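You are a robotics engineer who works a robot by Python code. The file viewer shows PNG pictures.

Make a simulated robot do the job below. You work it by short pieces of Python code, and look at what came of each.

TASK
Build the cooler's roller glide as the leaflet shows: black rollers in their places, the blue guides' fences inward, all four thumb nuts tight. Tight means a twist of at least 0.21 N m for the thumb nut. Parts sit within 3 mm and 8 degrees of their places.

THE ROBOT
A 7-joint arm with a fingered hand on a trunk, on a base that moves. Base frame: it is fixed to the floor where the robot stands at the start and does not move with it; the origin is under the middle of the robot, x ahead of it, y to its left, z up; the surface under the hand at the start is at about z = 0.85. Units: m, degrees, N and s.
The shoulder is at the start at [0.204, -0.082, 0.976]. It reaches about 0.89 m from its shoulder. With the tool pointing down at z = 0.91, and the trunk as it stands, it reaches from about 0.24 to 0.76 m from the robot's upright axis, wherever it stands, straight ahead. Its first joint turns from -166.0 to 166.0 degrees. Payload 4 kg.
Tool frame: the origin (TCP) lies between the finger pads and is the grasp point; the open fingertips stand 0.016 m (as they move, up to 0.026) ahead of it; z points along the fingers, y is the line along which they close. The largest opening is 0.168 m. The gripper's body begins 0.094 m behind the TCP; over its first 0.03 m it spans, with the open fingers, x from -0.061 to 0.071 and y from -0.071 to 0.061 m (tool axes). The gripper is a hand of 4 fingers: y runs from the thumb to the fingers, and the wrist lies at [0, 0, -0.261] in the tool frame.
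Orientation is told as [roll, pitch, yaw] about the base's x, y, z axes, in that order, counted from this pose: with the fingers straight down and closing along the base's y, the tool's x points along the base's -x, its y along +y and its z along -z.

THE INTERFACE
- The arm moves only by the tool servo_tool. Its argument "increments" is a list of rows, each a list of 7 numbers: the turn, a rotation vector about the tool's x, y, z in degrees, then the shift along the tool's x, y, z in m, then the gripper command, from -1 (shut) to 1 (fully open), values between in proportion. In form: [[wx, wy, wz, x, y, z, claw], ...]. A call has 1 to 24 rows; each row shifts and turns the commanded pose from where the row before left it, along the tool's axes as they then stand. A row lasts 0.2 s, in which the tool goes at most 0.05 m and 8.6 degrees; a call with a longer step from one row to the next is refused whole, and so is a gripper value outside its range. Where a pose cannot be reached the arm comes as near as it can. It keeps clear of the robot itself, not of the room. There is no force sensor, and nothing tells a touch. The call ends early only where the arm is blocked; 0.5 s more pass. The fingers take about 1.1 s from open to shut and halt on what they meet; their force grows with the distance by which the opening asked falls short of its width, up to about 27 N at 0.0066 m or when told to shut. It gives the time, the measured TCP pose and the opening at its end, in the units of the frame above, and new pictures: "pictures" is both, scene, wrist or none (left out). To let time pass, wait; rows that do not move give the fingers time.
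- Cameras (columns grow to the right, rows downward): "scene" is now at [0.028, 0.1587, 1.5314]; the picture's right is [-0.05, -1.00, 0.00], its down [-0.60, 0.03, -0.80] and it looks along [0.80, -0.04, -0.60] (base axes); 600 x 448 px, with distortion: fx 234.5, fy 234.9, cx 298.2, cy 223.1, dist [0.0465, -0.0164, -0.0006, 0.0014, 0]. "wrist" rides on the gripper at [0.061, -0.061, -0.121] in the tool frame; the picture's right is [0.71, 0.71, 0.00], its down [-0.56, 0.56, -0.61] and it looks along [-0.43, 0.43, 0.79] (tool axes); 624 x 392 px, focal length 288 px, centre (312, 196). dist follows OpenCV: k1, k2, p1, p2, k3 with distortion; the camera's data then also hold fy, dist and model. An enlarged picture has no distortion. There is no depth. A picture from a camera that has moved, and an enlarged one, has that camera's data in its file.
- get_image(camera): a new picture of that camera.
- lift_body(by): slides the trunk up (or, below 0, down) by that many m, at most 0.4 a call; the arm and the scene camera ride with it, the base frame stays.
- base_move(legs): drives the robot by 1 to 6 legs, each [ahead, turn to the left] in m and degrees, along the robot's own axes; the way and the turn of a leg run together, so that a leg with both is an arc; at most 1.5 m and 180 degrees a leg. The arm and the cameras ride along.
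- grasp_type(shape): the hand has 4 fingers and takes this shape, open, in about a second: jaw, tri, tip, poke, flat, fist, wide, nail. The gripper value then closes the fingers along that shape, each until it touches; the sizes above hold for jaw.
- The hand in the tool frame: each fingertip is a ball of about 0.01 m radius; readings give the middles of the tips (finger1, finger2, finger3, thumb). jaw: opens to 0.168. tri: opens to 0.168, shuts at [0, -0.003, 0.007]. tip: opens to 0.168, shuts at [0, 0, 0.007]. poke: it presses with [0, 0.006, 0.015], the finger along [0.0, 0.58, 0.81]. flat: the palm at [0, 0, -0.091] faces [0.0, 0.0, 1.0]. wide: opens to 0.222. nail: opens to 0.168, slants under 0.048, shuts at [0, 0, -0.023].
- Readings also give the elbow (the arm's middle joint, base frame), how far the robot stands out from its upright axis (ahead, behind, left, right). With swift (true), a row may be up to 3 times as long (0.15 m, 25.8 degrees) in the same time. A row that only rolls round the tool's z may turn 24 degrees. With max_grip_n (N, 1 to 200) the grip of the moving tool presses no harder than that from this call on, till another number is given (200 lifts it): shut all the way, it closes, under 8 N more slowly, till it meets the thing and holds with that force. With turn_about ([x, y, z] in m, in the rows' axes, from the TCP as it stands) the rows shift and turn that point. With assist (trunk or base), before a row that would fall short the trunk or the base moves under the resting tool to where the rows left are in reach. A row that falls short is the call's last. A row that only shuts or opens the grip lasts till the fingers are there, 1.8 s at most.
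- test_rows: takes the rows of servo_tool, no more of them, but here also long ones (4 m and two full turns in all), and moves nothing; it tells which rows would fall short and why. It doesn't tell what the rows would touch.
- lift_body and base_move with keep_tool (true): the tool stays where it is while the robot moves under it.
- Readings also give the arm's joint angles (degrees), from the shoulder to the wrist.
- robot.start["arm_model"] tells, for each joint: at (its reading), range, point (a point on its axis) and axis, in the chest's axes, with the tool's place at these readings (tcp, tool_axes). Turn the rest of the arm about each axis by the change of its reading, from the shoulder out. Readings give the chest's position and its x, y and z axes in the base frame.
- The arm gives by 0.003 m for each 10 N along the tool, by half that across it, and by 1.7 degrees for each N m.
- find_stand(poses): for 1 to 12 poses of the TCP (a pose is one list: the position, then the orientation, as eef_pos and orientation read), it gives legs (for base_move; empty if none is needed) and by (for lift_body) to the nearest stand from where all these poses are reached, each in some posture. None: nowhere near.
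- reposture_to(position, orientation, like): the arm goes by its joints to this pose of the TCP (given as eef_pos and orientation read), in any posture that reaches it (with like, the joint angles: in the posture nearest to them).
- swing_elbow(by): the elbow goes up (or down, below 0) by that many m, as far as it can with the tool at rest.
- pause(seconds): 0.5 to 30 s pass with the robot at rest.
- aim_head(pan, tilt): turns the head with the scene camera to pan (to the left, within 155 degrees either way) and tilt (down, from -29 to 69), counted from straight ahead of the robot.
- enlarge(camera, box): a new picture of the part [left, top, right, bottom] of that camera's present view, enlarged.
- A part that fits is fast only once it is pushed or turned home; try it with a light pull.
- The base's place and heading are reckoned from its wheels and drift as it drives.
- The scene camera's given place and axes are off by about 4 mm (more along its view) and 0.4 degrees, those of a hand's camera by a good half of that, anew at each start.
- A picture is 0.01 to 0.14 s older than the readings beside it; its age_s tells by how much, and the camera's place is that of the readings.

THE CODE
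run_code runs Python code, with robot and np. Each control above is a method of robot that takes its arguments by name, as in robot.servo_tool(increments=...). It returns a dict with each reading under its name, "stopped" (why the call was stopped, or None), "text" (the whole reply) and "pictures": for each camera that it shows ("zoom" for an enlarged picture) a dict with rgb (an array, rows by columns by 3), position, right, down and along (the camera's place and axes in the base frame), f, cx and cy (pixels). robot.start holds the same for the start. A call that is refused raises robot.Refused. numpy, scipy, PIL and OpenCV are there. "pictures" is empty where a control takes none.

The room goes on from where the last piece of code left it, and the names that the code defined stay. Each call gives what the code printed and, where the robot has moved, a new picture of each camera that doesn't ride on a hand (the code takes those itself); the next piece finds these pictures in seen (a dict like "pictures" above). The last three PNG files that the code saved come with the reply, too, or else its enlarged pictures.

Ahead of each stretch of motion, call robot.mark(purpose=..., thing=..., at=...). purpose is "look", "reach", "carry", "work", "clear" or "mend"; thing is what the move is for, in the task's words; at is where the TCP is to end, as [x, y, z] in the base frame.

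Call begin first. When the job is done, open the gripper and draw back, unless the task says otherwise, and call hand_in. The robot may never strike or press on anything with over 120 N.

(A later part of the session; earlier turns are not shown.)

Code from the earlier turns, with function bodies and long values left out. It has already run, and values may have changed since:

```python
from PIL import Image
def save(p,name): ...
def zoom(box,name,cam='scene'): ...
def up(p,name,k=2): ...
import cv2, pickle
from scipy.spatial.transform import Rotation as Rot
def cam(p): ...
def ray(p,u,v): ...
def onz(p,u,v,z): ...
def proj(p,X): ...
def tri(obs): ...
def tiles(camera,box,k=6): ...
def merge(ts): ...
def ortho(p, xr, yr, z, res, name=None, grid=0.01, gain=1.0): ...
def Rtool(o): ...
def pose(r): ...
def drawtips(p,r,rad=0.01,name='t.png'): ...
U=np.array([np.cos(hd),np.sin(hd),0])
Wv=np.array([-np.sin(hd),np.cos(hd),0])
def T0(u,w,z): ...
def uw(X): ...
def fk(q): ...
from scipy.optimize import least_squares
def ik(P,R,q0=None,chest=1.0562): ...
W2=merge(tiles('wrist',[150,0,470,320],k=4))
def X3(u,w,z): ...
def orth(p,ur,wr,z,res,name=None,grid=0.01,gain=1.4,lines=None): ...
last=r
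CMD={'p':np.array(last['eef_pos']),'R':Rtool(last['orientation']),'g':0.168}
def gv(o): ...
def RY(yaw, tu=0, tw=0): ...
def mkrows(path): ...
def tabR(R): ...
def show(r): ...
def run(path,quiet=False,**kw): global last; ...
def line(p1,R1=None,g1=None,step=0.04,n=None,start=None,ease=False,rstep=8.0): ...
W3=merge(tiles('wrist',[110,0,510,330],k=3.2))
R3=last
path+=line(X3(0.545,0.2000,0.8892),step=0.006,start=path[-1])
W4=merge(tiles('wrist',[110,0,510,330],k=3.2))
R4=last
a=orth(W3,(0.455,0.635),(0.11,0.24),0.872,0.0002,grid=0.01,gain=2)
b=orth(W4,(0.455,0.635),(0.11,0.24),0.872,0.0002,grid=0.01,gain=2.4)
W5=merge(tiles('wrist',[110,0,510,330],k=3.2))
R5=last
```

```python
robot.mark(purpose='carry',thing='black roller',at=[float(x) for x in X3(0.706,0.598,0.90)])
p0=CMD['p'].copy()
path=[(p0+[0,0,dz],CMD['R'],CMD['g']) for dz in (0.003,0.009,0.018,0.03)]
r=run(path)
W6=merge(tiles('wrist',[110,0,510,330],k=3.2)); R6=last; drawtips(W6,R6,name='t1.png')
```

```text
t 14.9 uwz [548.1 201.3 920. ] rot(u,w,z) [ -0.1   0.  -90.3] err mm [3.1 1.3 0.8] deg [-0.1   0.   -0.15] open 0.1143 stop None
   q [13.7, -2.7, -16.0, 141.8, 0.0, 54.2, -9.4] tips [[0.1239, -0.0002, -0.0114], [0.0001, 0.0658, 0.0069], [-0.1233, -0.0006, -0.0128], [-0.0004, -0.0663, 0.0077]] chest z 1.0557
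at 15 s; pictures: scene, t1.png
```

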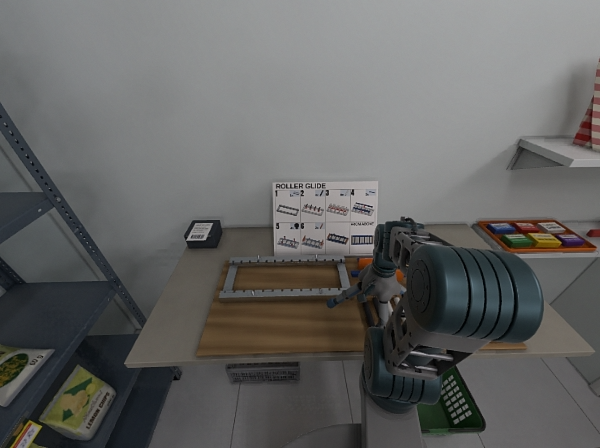

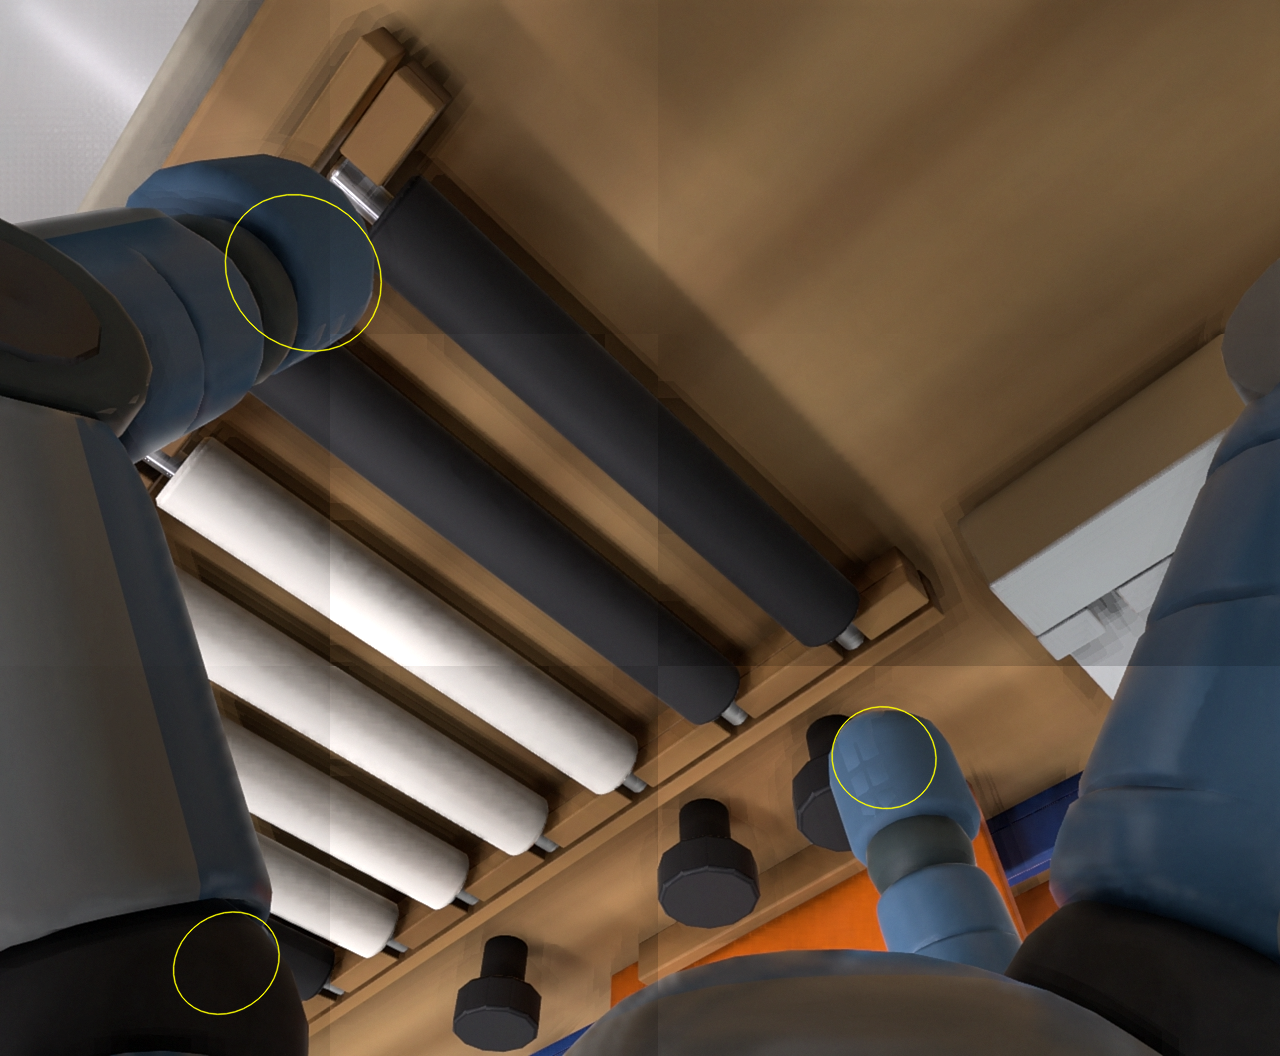

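```python
from scipy.ndimage import map_coordinates, gaussian_filter
# nominal camera in the tool
def cam_in_tool(p,r):
    P,R=pose(r); C=np.array([p['right'],p['down'],p['along']]).T
    return R.T@(p['position']-P), R.T@C
for p_,r_ in [(W3,R3),(W4,R4),(W5,R5),(W6,R6)]:
    a,b=cam_in_tool(p_,r_); print(a,b.ravel())
ims=[orth(p_,(0.455,0.635),(0.15,0.235),0.872,0.0002,grid=0.01,gain=2.2) for p_ in (W3,W4,W5,W6)]
Image.fromarray(np.hstack(ims)).save('o.png')
```

```text
[ 0.0622 -0.0607 -0.1215] [ 0.7077 -0.5575 -0.4338  0.7064  0.5585  0.4348 -0.0001 -0.6142  0.7891]
[ 0.0607 -0.06   -0.1218] [ 0.708  -0.5573 -0.4337  0.7063  0.5593  0.4341  0.0005 -0.6136  0.7896]
[ 0.0627 -0.0604 -0.1208] [ 0.7064 -0.5589 -0.4341  0.7078  0.5564  0.4353 -0.0018 -0.6148  0.7887]
[ 0.0602 -0.0611 -0.1215] [ 0.7078 -0.5585 -0.4325  0.7064  0.5585  0.4346 -0.0012 -0.6131  0.7899]
at 15 s; pictures: o.png
```

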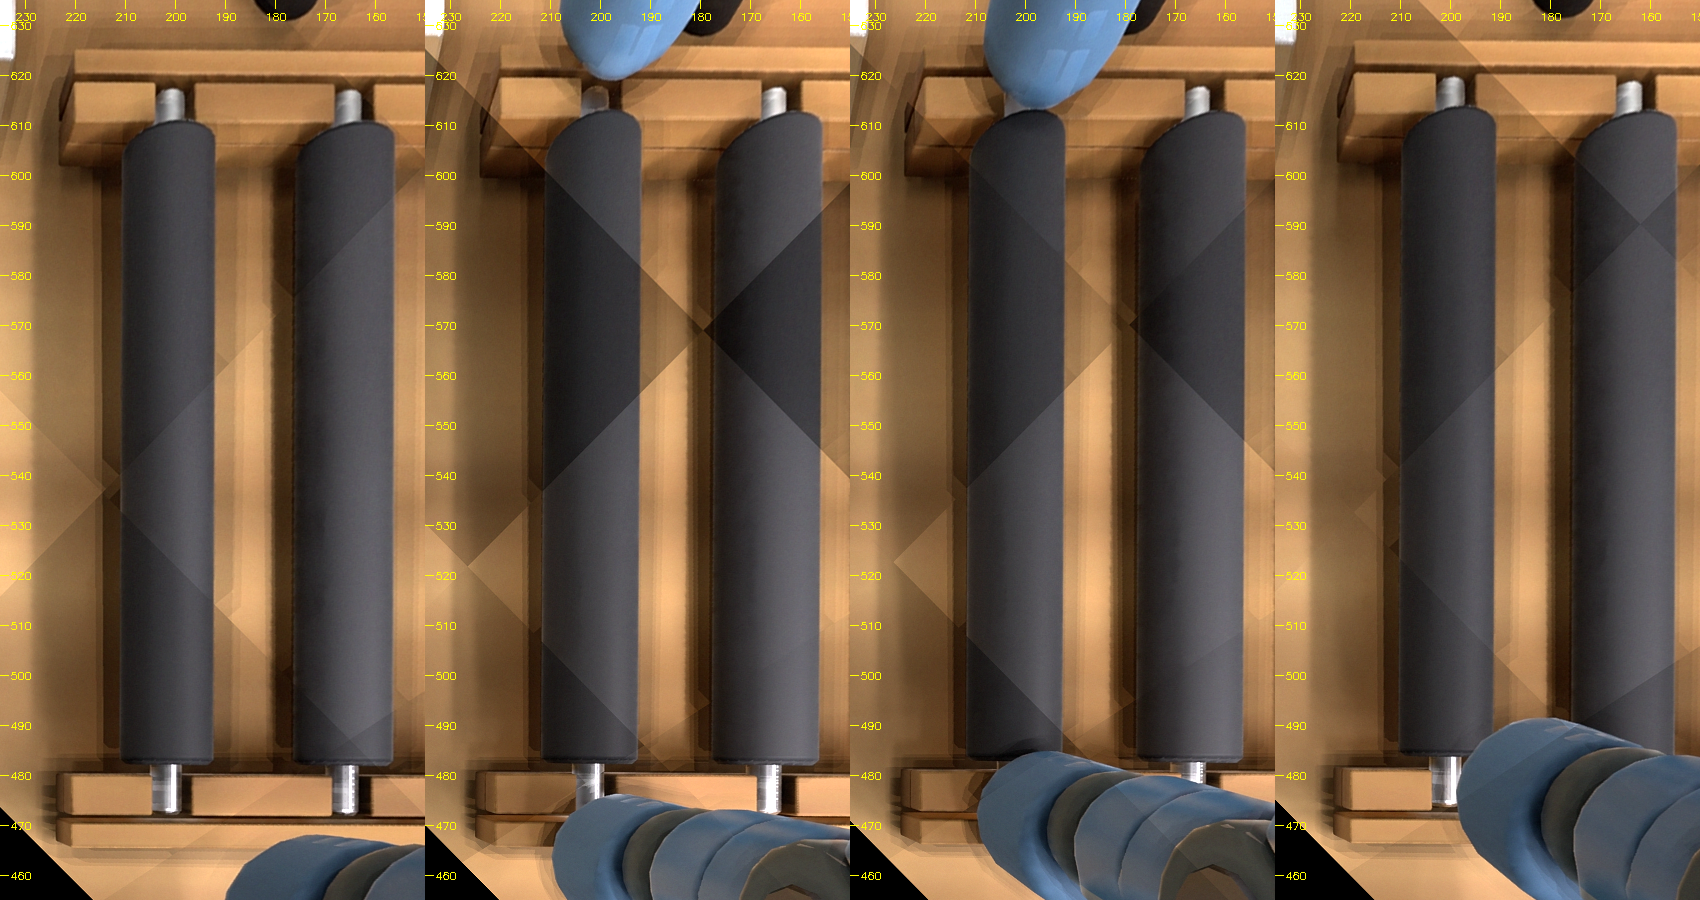

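```python
TM=np.array([U,Wv,[0,0,1.]])   # base -> table axes
def tcam(p):
    return TM@p['position'], TM@np.array([p['right'],p['down'],p['along']]).T
def pj(p,c,C,X):
    Y=(X-c)@C; return np.stack([p['cx']+p['f']*Y[...,0]/Y[...,2],p['cy']+p['f']*Y[...,1]/Y[...,2]],-1)
def setcam(p,c,C):
    q=dict(p); q['position']=TM.T@c; B=TM.T@C; q['right'],q['down'],q['along']=B[:,0],B[:,1],B[:,2]; return q
def prep(p,s=1.0):
    if 'g' not in p: p['g']=gaussian_filter(np.log(p['rgb'].astype(float)+12),(s,s,0))
    return p['g']
def findedges(p,uv,nrm,rng_,pol=None,tan=None):
    g=prep(p); H,Wd=g.shape[:2]
    s=np.arange(-rng_-1,rng_+1.01,0.5)
    t=np.stack([-nrm[:,1],nrm[:,0]],-1)
    prof=0
    for o in (-3,-1.5,0,1.5,3):
        Q=uv[:,None,:]+nrm[:,None,:]*s[None,:,None]+t[:,None,:]*o
        prof=prof+np.stack([map_coordinates(g[...,k],[Q[...,1],Q[...,0]],order=1,mode='nearest') for k in range(3)],-1)/5
    d=prof[:,2:]-prof[:,:-2]; m=np.linalg.norm(d,axis=-1)/1.732
    if pol is not None: m=np.where(pol[:,None]==0,m,np.maximum(0,d.mean(-1)*pol[:,None]))
    i=np.clip(m[:,1:-1].argmax(1)+1,1,m.shape[1]-2); k=np.arange(len(uv))
    a,b,c=m[k,i-1],m[k,i],m[k,i+1]; den=a-2*b+c
    off=s[1:-1][i]+0.5*np.where(den<-1e-9,0.5*(a-c)/np.minimum(den,-1e-9),0).clip(-1,1)
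    ok=(b>0.02)&(b>=a)&(b>=c)&(uv[:,0]>rng_+4)&(uv[:,0]<Wd-rng_-4)&(uv[:,1]>rng_+4)&(uv[:,1]<H-rng_-4)
    return uv+nrm*off[:,None],ok,b
def silh(c,A,B,r):
    # two silhouette lines of the cylinder A-B seen from c
    d=(B-A)/np.linalg.norm(B-A); v=c-A; v=v-d*(v@d); L=np.linalg.norm(v); e1=v/L; e2=np.cross(d,e1)
    k=r/L; return [(A+r*(k*e1+sg*np.sqrt(1-k*k)*e2),B+r*(k*e1+sg*np.sqrt(1-k*k)*e2)) for sg in (1,-1)]
def handmask(p):
    # finger links seen by the wrist camera, in base-picture pixels
    return None
def rackpts(m,c,ks):
    uc,w0,yaw,zr,za,pitch,rad,a1,a2,a4,hs=m
    Rz=Rot.from_rotvec([0,0,yaw]).as_matrix(); O=np.array([uc,w0,0]); segs=[]
    T=lambda *x:O+Rz@np.array(x)
    for k in ks:
        w=-k*pitch
        for A,B in silh(c,T(-0.05,w,za),T(0.05,w,za),rad): segs.append((A,B,10))
        for sg in (1,-1):
            segs.append((T(sg*a2,w-0.009,zr),T(sg*a2,w-pitch+0.009,zr),4))
            segs.append((T(sg*a4,w,zr),T(sg*a4,w-pitch+0.004,zr),4))
    P=[];D=[]
    for A,B,n in segs:
        for s in np.linspace(0,1,n): P.append(A+(B-A)*s); D.append((B-A)/np.linalg.norm(B-A))
    return np.array(P),np.array(D)
def normals(p,c,C,P,D):
    uv=pj(p,c,C,P); t=pj(p,c,C,P+D*1e-3)-uv; t/=np.linalg.norm(t,axis=1)[:,None]; return uv,np.stack([t[:,1],-t[:,0]],-1)
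views=[W2,W3,W4,W5,W6]; kss=[[0,1,2,3,4],[0,1,2,3,4],[0,1,2,3],[0,1,2,3],[0,1,2,3,4]]
m0=np.array([0.5455,0.2003,-0.003,0.873,0.871,0.0355,0.009,0.065,0.0733,0.080,0.004])
def unpack(x):
    m=m0+x[:11]*1e-3; he=x[11:17]; cs=[]
    for i,p in enumerate(views):
        c,C=tcam(p); e=x[17+6*i:23+6*i]
        c=c+C@he[:3]*1e-3+e[:3]*1e-3; C=Rot.from_rotvec(e[3:]*1e-3).as_matrix()@C@Rot.from_rotvec(he[3:]*1e-3).as_matrix(); cs.append((c,C))
    return m,cs
x=np.zeros(17+6*len(views))
for rng_ in (9,6,4,3,3):
    m,cs=unpack(x); obs=[]
    for p,(c,C),ks in zip(views,cs,kss):
        P,D=rackpts(m,c,ks); uv,n=normals(p,c,C,P,D); e,ok,b=findedges(p,uv,n,rng_); obs.append((e,n,ok))
    def f(x):
        m,cs=unpack(x); out=[]
        for p,(c,C),ks,(e,n,ok) in zip(views,cs,kss,obs):
            P,D=rackpts(m,c,ks); d=((pj(p,c,C,P)-e)*n).sum(1)[ok]/0.7; out.append(np.sign(d)*np.sqrt(np.log1p(d*d))*0.7)
        out.append(x[:11]/5); out.append(x[11:17]/np.array([1.5]*3+[4]*3)); out.append((x[17:].reshape(-1,6)/np.array([.6]*3+[1.5]*3)).ravel())
        return np.concatenate(out)
    s=least_squares(f,x,diff_step=None,max_nfev=15); x=s.x
m,cs=unpack(x); sd=np.sqrt(np.diag(np.linalg.inv(s.jac.T@s.jac)))
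print('model',m*1000); print('sd',sd[:11]); print('he',x[11:17],sd[11:17]); print(x[17:].reshape(-1,6))
for c,C in cs: print(c*1000)
im=np.clip(W4['rgb']*1.8,0,255).astype(np.uint8).copy(); c,C=cs[2]; P,D=rackpts(m,c,kss[2])
for q,(e,ok) in zip(pj(W4,c,C,P),zip(obs[2][0],obs[2][2])):
    cv2.circle(im,tuple(np.round(q).astype(int)),2,(0,255,0) if ok and np.linalg.norm(q-e)<1.2 else (255,0,0),-1)
Image.fromarray(im).save('o.png')
```

```text
model [545.5664 200.557   -5.6124 874.493  870.6959  35.5049   9.005   65.      72.3813  78.8849   4.    ]
sd [0.6682 0.5991 3.0648 1.5267 1.5519 0.1336 0.0378 5.     0.2618 0.2836 5.    ]
he [-0.3607  0.2872  0.3641 -2.3193  1.1301 -0.5102] [0.7617 1.0445 1.2241 1.0117 2.2361 2.5359]
[[ 0.0367  0.0487  0.1692  0.099  -0.1345  0.3045]
 [ 0.3299 -0.0855 -0.072   0.2959 -0.9269 -0.9372]
 [ 0.0594 -0.3609  0.1967  0.2805 -0.1558  1.127 ]
 [-0.0111 -0.2241  0.3092 -0.7581  0.3954 -0.1051]
 [-0.4159  0.618  -0.6202  0.1498  0.4954 -0.2311]]
[ 550.9819   50.643  1216.8586]
[ 484.636   262.8372 1064.9182]
[ 484.6431  260.7837 1011.0858]
[ 485.6077  260.7808 1011.8977]
[ 486.9497  262.1019 1040.6689]
at 15 s; pictures: o.png
```

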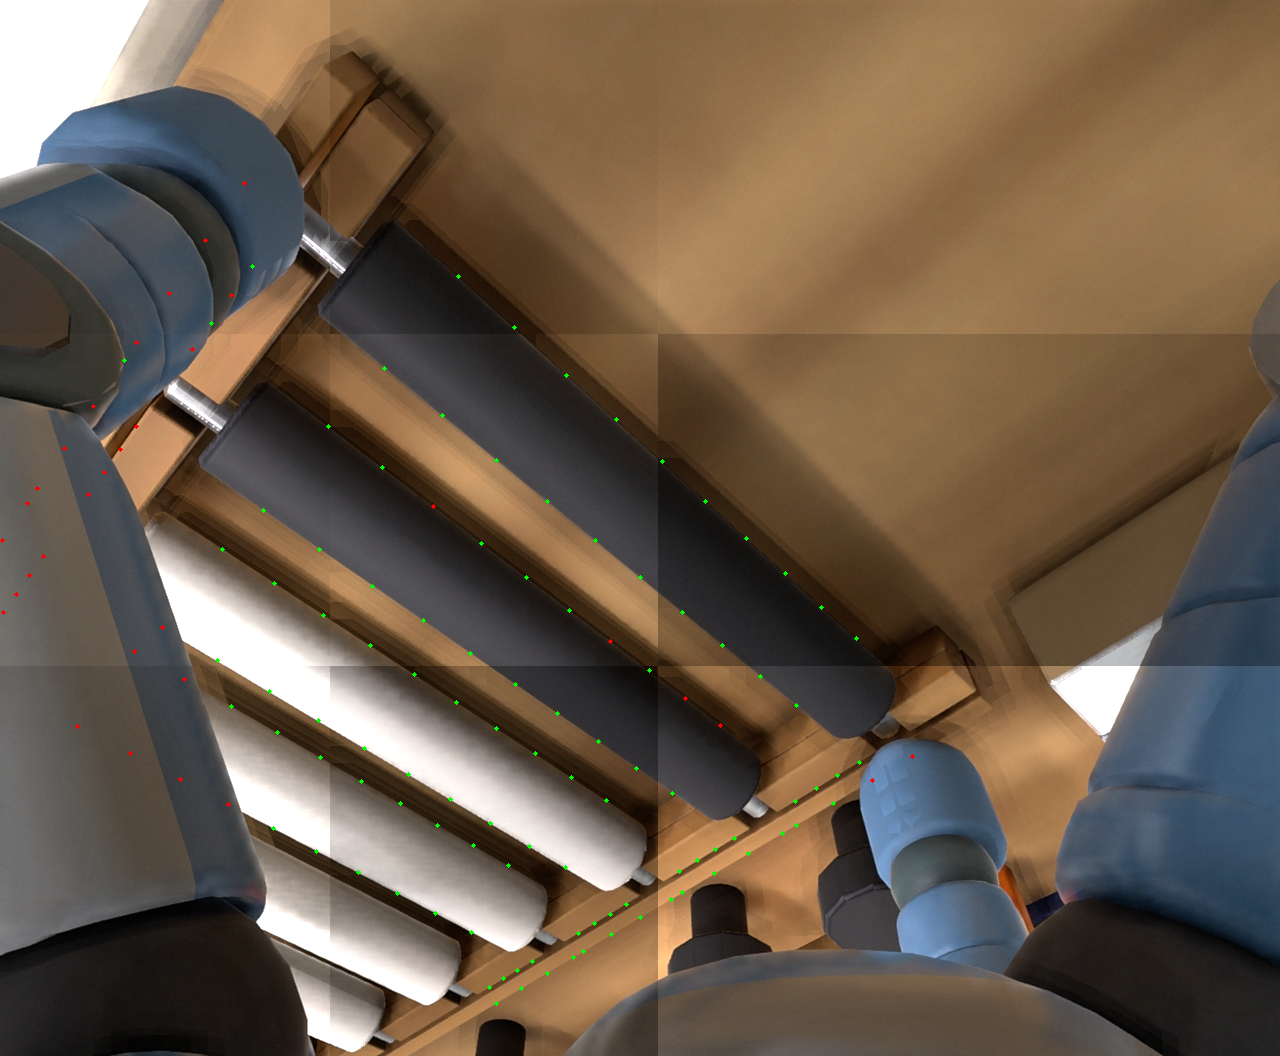

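```python
p=zoom([345,205,449,270],'t1.png','wrist'); drawtips(p,last,name='t1.png',rad=0.0095)
p=zoom([315,280,365,317],'t2.png'); drawtips(p,last,name='t2.png',rad=0.0095)
p=zoom([110,30,266,128],'t3.png','wrist'); drawtips(p,last,name='t3.png',rad=0.0095)
```

```text
at 15 s; pictures: t1.png, t2.png, t3.png
```

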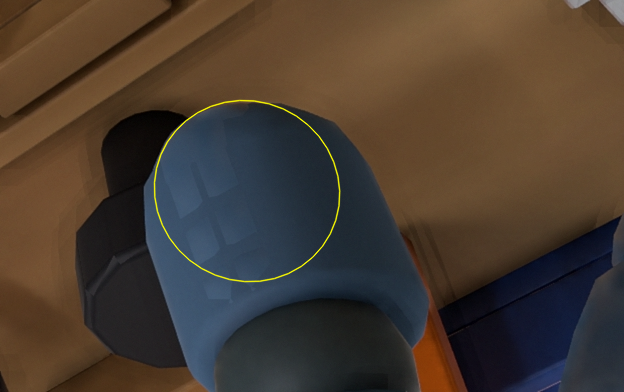

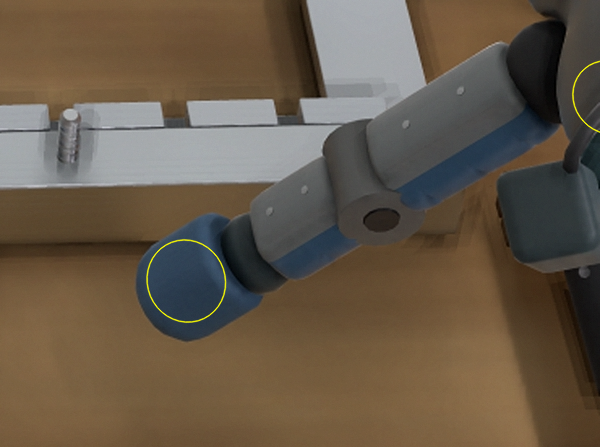

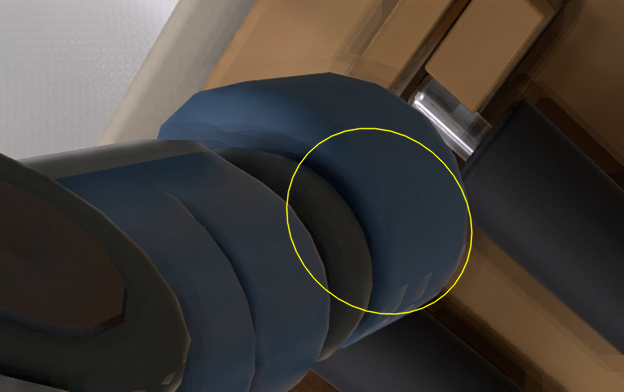

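```python
HE=x[11:17].copy(); RK=m.copy()
robot.mark(purpose='mend',thing='black roller',at=[float(v) for v in X3(0.5455,0.2005,0.8835)])
path=line(X3(0.5455,0.2005,0.912),RY(-0.3),0.018,rstep=8.4)
path+=line(X3(0.5455,0.2005,0.898),step=0.008,start=path[-1])
print(robot.test_rows(increments=mkrows(path))['text'])
r=run(path)
def wrist(name='W.png',k=3.2,box=(110,0,510,330),gain=1.5):
    p=merge(tiles('wrist',list(box),k=k))
    if name: Image.fromarray(np.clip(p['rgb']*gain,0,255).astype(np.uint8)).save(name)
    return p
W7=wrist(None); drawtips(W7,last,name='t1.png',rad=0.0095)
```

```text
every row is in reach
fingertips at the last pose, as now bent (base frame): [[0.449, 0.133, 0.909], [0.582, 0.178, 0.89], [0.692, 0.093, 0.91], [0.56, 0.048, 0.89]]
t 18.0 uwz [546.6 201.2 895.9] rot(u,w,z) [-0.2  0.  -0.1] err mm [ 1.1  0.7 -2.1] deg [-0.2  0.   0.2] open 0.0214 stop None
   q [27.9, -27.5, -10.3, 142.1, 0.3, 48.3, -89.3] tips [[0.123, -0.0003, -0.0119], [-0.0004, 0.0182, 0.006], [-0.1226, 0.0001, -0.0112], [0.0003, -0.0186, 0.0061]] chest z 1.0557
at 18 s; pictures: scene, t1.png
```

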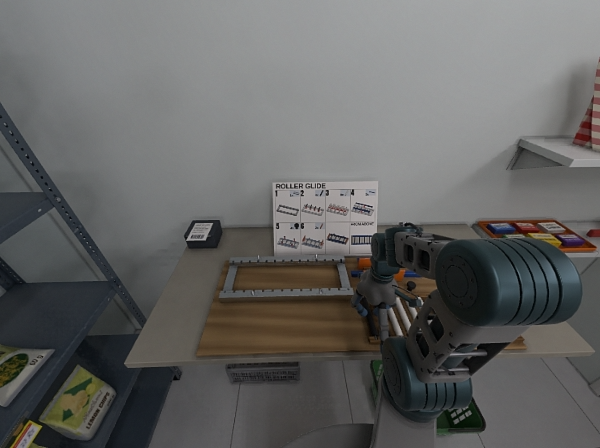

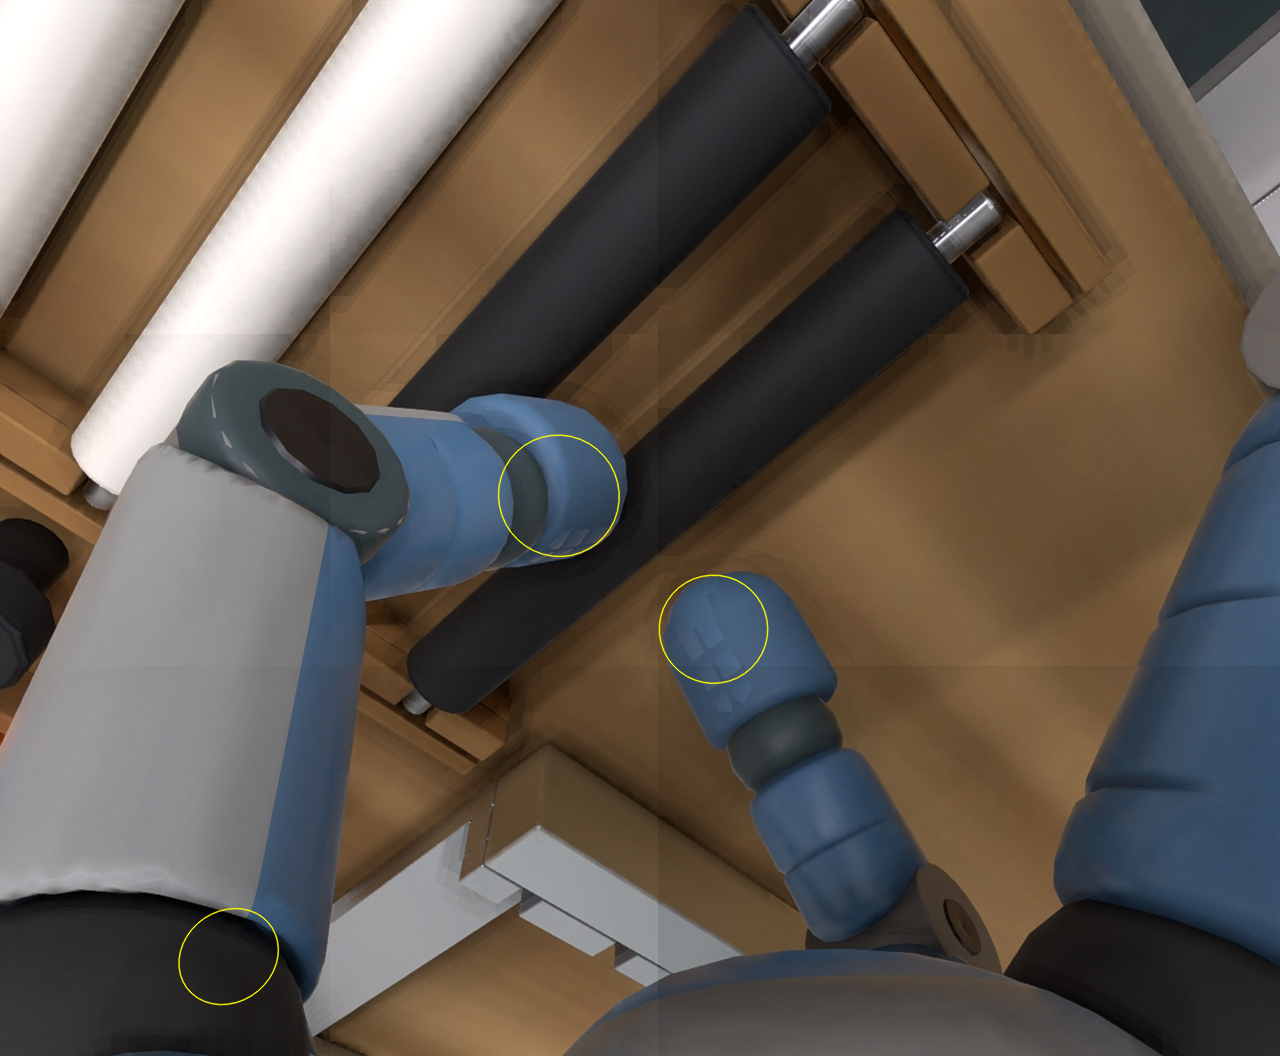

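```python
CT=np.array([0.0614,-0.0606,-0.1213])
_a=np.array([-0.4338,0.4344,0.7893]);_r=np.array([0.7072,0.7070,0]);_a/=np.linalg.norm(_a);_r-=_a*(_r@_a);_r/=np.linalg.norm(_r)
CR=np.array([_r,np.cross(_a,_r),_a]).T
def truecam(p):
    c,C=tcam(p); return c+C@HE[:3]*1e-3, C@Rot.from_rotvec(HE[3:]*1e-3).as_matrix()
def tool_from_cam(c,C):
    Cn=C@Rot.from_rotvec(HE[3:]*1e-3).as_matrix().T; cn=c-Cn@HE[:3]*1e-3
    R=Cn@CR.T; return cn-R@CT,R       # table axes
def eul(Rt): return Rot.from_matrix(Rt@np.diag([-1.,1,-1])).as_euler('zyx',degrees=True)[::-1]
def locate(p,ptsfun,name=None,rngs=(10,6,4,3),sp=0.8,sr=1.5,gain=1.6,mask=None):
    c0,C0=truecam(p); x=np.zeros(6)
    cc=lambda x:(c0+x[:3]*1e-3,Rot.from_rotvec(x[3:]*1e-3).as_matrix()@C0)
    for rng_ in rngs:
        c,C=cc(x); o=ptsfun(c); P,D=o[:2]; pol=o[2] if len(o)>2 else None
        uv,n=normals(p,c,C,P,D); e,ok,b=findedges(p,uv,n,rng_,pol)
        if mask is not None: ok&=mask(uv)
        sg=max(0.7,rng_/4)
        def f(x):
            c,C=cc(x); d=((pj(p,c,C,P)-e)*n).sum(1)[ok]/sg
            return np.r_[np.sign(d)*np.sqrt(np.log1p(d*d))*0.7,x[:3]/sp,x[3:]/sr]
        s=least_squares(f,x,max_nfev=30); x=s.x
    c,C=cc(x); q=pj(p,c,C,P); good=ok&(np.abs(((q-e)*n).sum(1))<1.2)
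    Pt,Rt=tool_from_cam(c,C)
    sd=np.sqrt(np.diag(np.linalg.inv(s.jac.T@s.jac)))
    print('locate: corr',np.round(x,2),'sd',np.round(sd[:3],2),'inl',good.sum(),'/',ok.sum(),' TCP',np.round(Pt*1000,2),'rot',np.round(eul(Rt),2),' -cmd',np.round((Pt-TM@CMD['p'])*1000,2))
    if name:
        im=np.clip(p['rgb']*gain,0,255).astype(np.uint8).copy()
        for a,g_,o_ in zip(q,good,ok):
            if np.abs(a).max()<5000 and o_: cv2.circle(im,tuple(np.round(a).astype(int)),2,(0,255,0) if g_ else (255,0,0),-1)
        Image.fromarray(im).save(name)
    return setcam(p,c,C),Pt,Rt
q7,Pt,Rt=locate(W7,lambda c:rackpts(RK,c,[0,1,2,3]),'o.png')
orth(q7,(0.455,0.635),(0.11,0.24),RK[3],0.0002,'o2.png',gain=1.6)
```

```text
locate: corr [ 0.76 -0.92  0.8   0.17  0.27 -0.93] sd [0.22 0.2  0.15] inl 52 / 62  TCP [547.11 200.42 896.8 ] rot [-0.27  0.01 -0.15]  -cmd [ 1.61 -0.08 -1.2 ]
at 18 s; pictures: o.png, o2.png
```

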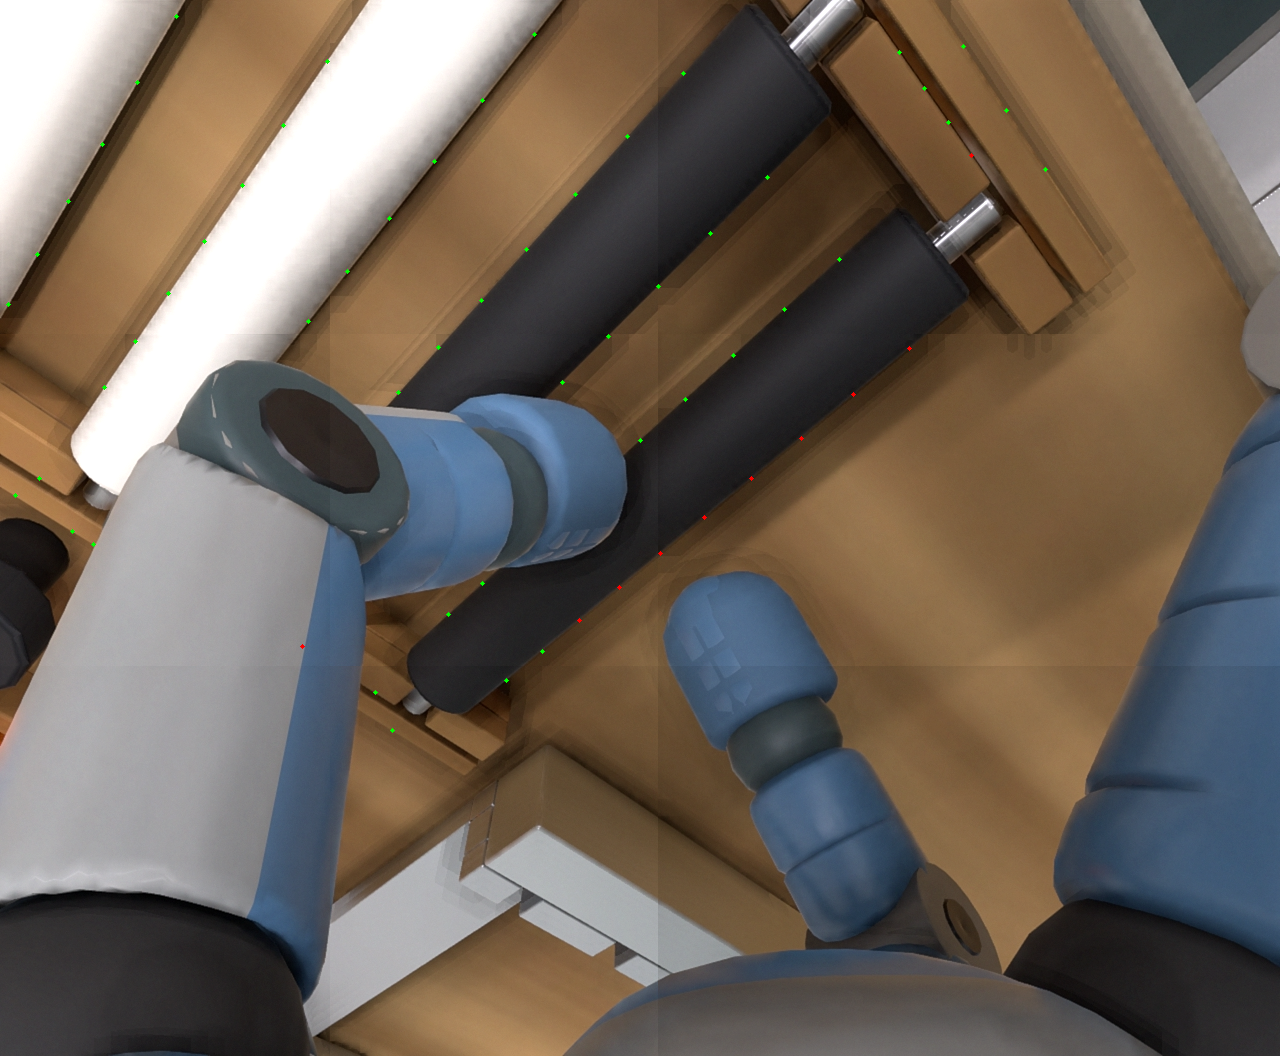

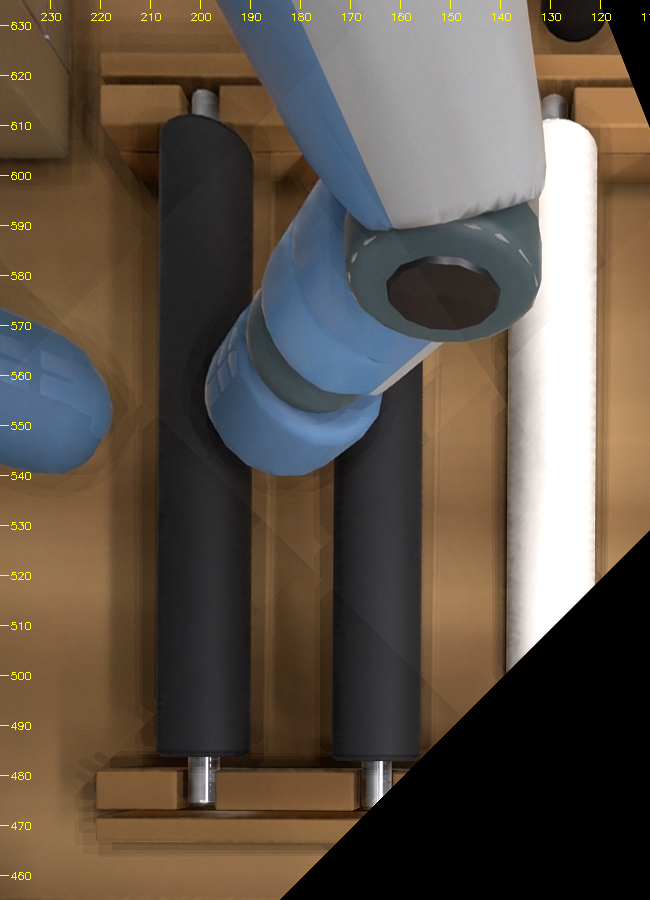

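```python
path=[(X3(0.5448,0.2005,z),CMD['R'],0.018) for z in (0.891,0.886,0.8832)]
r=run(path)
W8=wrist(None); q8,Pt,Rt=locate(W8,lambda c:rackpts(RK,c,[0,1,2,3]),'o.png')
```

```text
t 19.1 uwz [545.7 200.  882.3] rot(u,w,z) [-0.2  0.  -0.2] err mm [ 0.9 -0.5 -0.9] deg [-0.2  0.   0.1] open 0.0183 stop None
   q [27.8, -27.4, -8.1, 143.5, 0.3, 44.7, -89.2] tips [[0.1243, -0.0002, -0.013], [-0.0004, 0.0182, 0.006], [-0.1237, 0.0002, -0.0124], [-0.0002, -0.0183, 0.0057]] chest z 1.0557
locate: corr [ 0.7   0.02  0.42  0.09 -0.    1.23] sd [0.19 0.19 0.13] inl 42 / 47  TCP [546.65 200.53 882.36] rot [-0.19 -0.05 -0.25]  -cmd [ 1.85  0.03 -0.84]
at 19 s; pictures: scene, o.png
```

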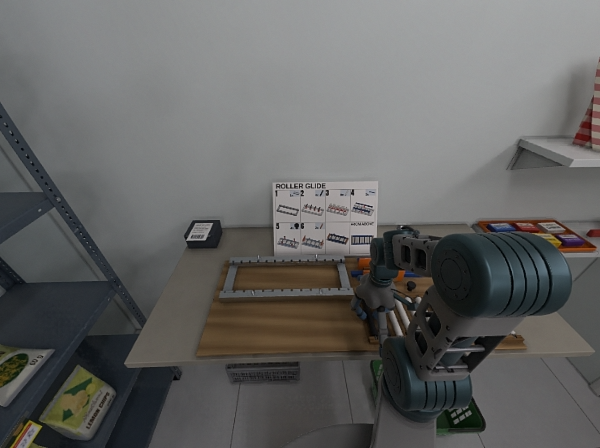

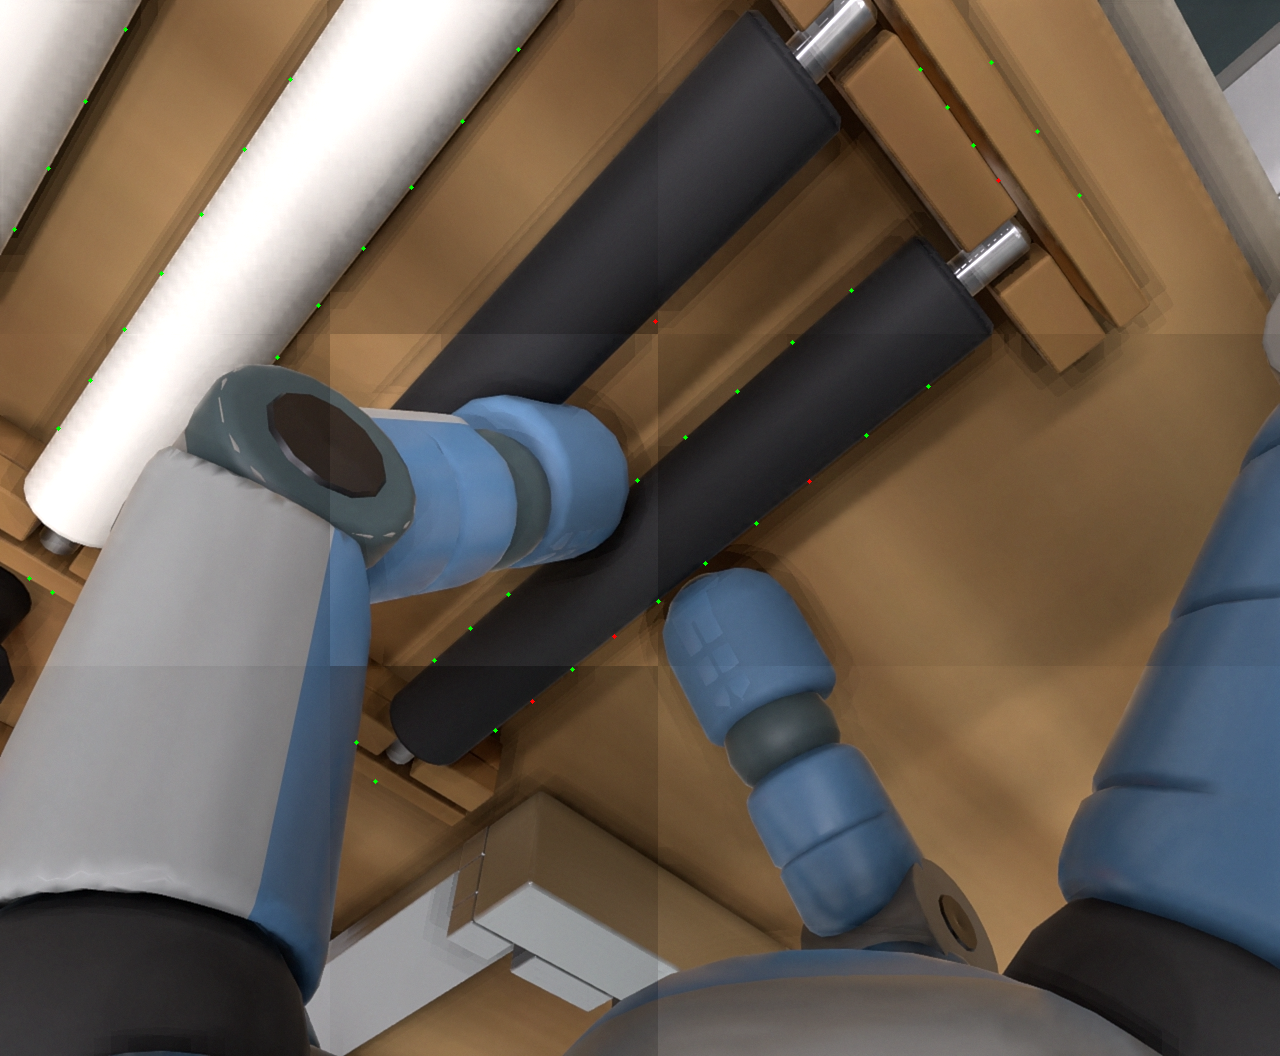

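```python
r=run([(CMD['p'],CMD['R'],0.006)],max_grip_n=7)
W9=wrist(None); q9,Pt9,Rt9=locate(W9,lambda c:rackpts(RK,c,[0,2,3]),'o.png')
robot.mark(purpose='carry',thing='black roller',at=[float(v) for v in X3(0.706,0.598,0.90)])
p0=CMD['p'].copy()
r=run([(p0+[0,0,dz],CMD['R'],CMD['g']) for dz in (0.002,0.007,0.015,0.025)])
W10=wrist('t1.png')
```

```text
t 20.3 uwz [545.5 199.9 882.1] rot(u,w,z) [-0.2  0.  -0.2] err mm [ 0.7 -0.6 -1.1] deg [-0.2  0.   0.1] open 0.0125 stop None
   q [27.8, -27.4, -8.1, 143.5, 0.3, 44.7, -89.2] tips [[0.1131, 0.0002, -0.0041], [0.0001, 0.0151, 0.0059], [-0.1143, -0.0003, -0.0037], [0.0003, -0.0145, 0.0059]] chest z 1.0557
locate: corr [ 0.66  0.06  0.1  -0.54 -0.65  1.25] sd [0.2  0.2  0.15] inl 35 / 44  TCP [546.5  200.28 881.95] rot [-0.21 -0.07 -0.26]  -cmd [ 1.7  -0.22 -1.25]
t 21.5 uwz [546.2 201.1 907.8] rot(u,w,z) [-0.3  0.  -0.2] err mm [ 1.4  0.6 -0.4] deg [-0.3  0.   0.1] open 0.0119 stop None
   q [27.9, -27.7, -12.3, 141.2, 0.4, 51.1, -89.1] tips [[0.0978, -0.0004, 0.0055], [-0.0001, 0.015, 0.0063], [-0.0984, 0.0003, 0.0048], [0.0003, -0.0145, 0.0059]] chest z 1.0557
at 21 s; pictures: scene, o.png, t1.png
```

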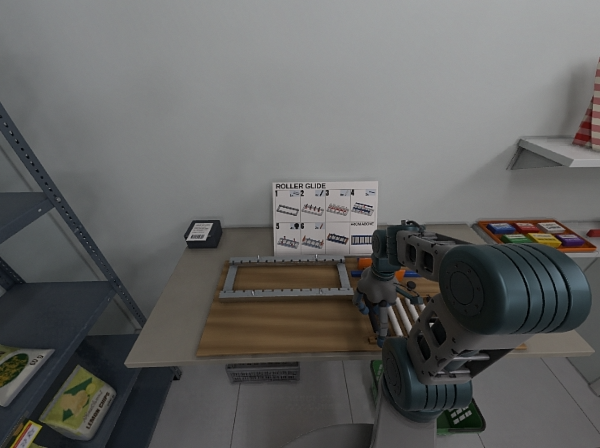

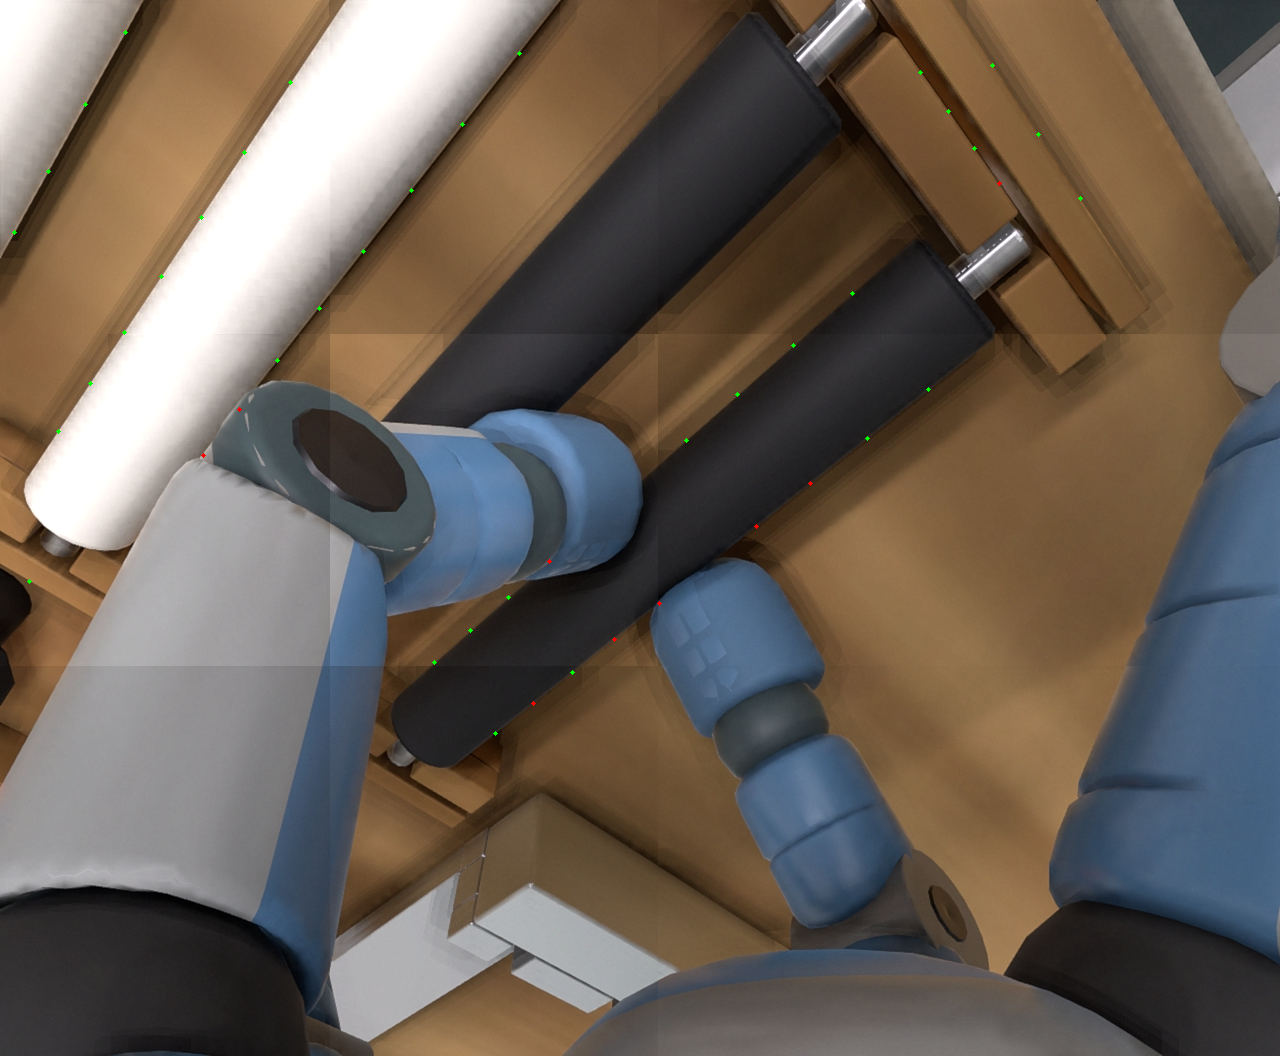

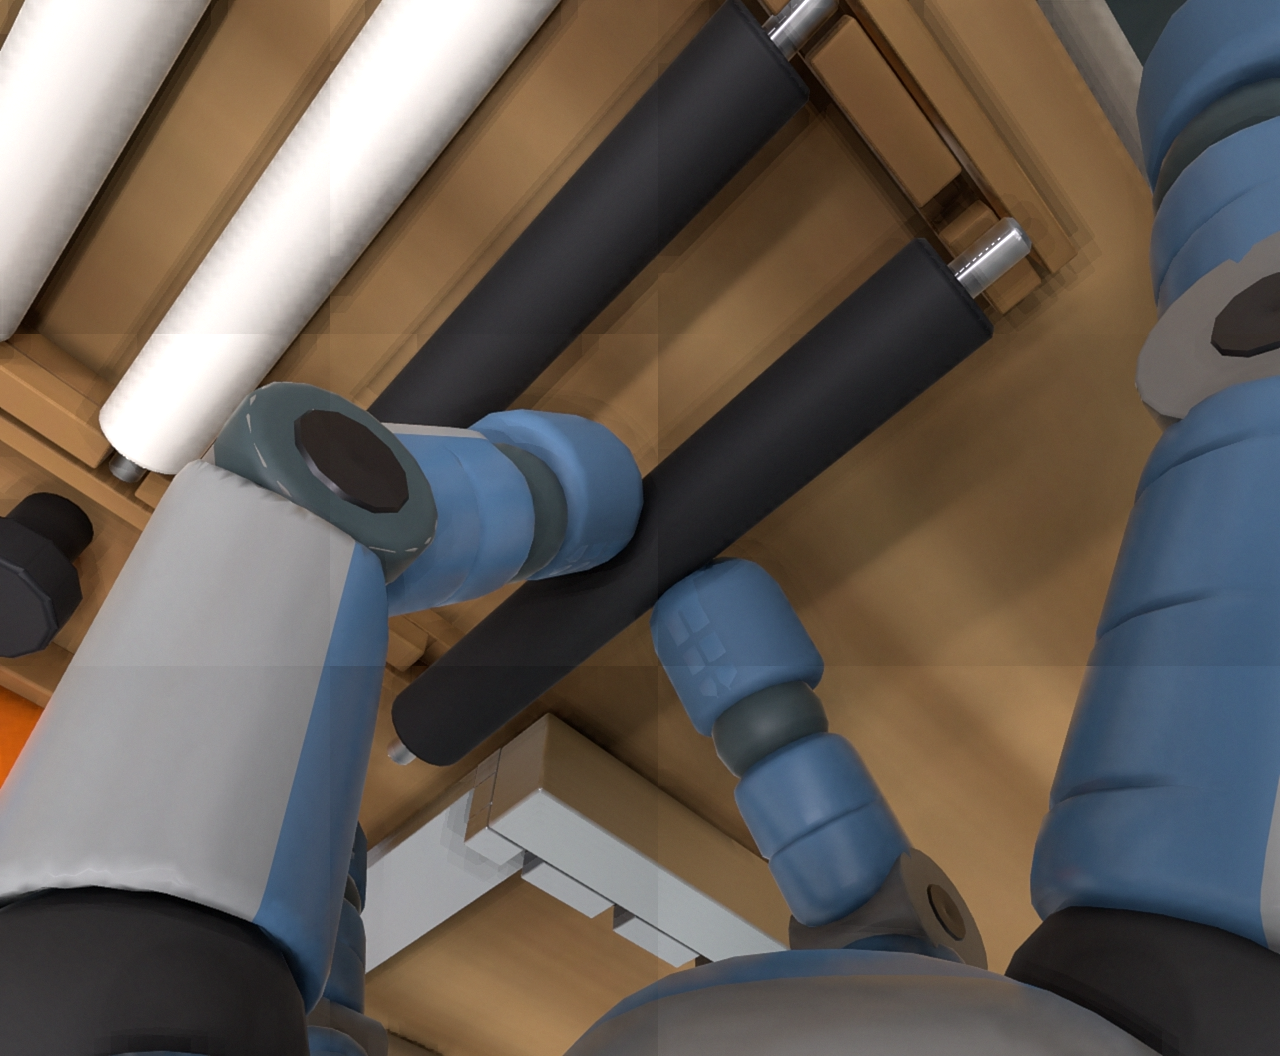

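```python
r=robot.get_image(camera='wrist'); print(r['text']); print(r.keys())
r=robot.pause(seconds=0.5); show(r); last=r
W11=wrist('t1.png',k=2.2,box=(0,0,624,392))
```

```text
taken
dict_keys(['stopped', 'text', 'taken', 'pictures'])
t 22.0 uwz [546.4 201.1 907.4] rot(u,w,z) [-0.2  0.  -0.2] err mm [ 1.6  0.6 -0.8] deg [-0.2  0.   0.1] open 0.0119 stop None
   q [27.9, -27.7, -12.1, 141.1, 0.4, 51.1, -89.1] tips [[0.0978, -0.0004, 0.0055], [-0.0001, 0.015, 0.0063], [-0.0966, 0.0006, 0.004], [0.0003, -0.0145, 0.0059]] chest z 1.0557
at 22 s; pictures: scene, t1.png
```

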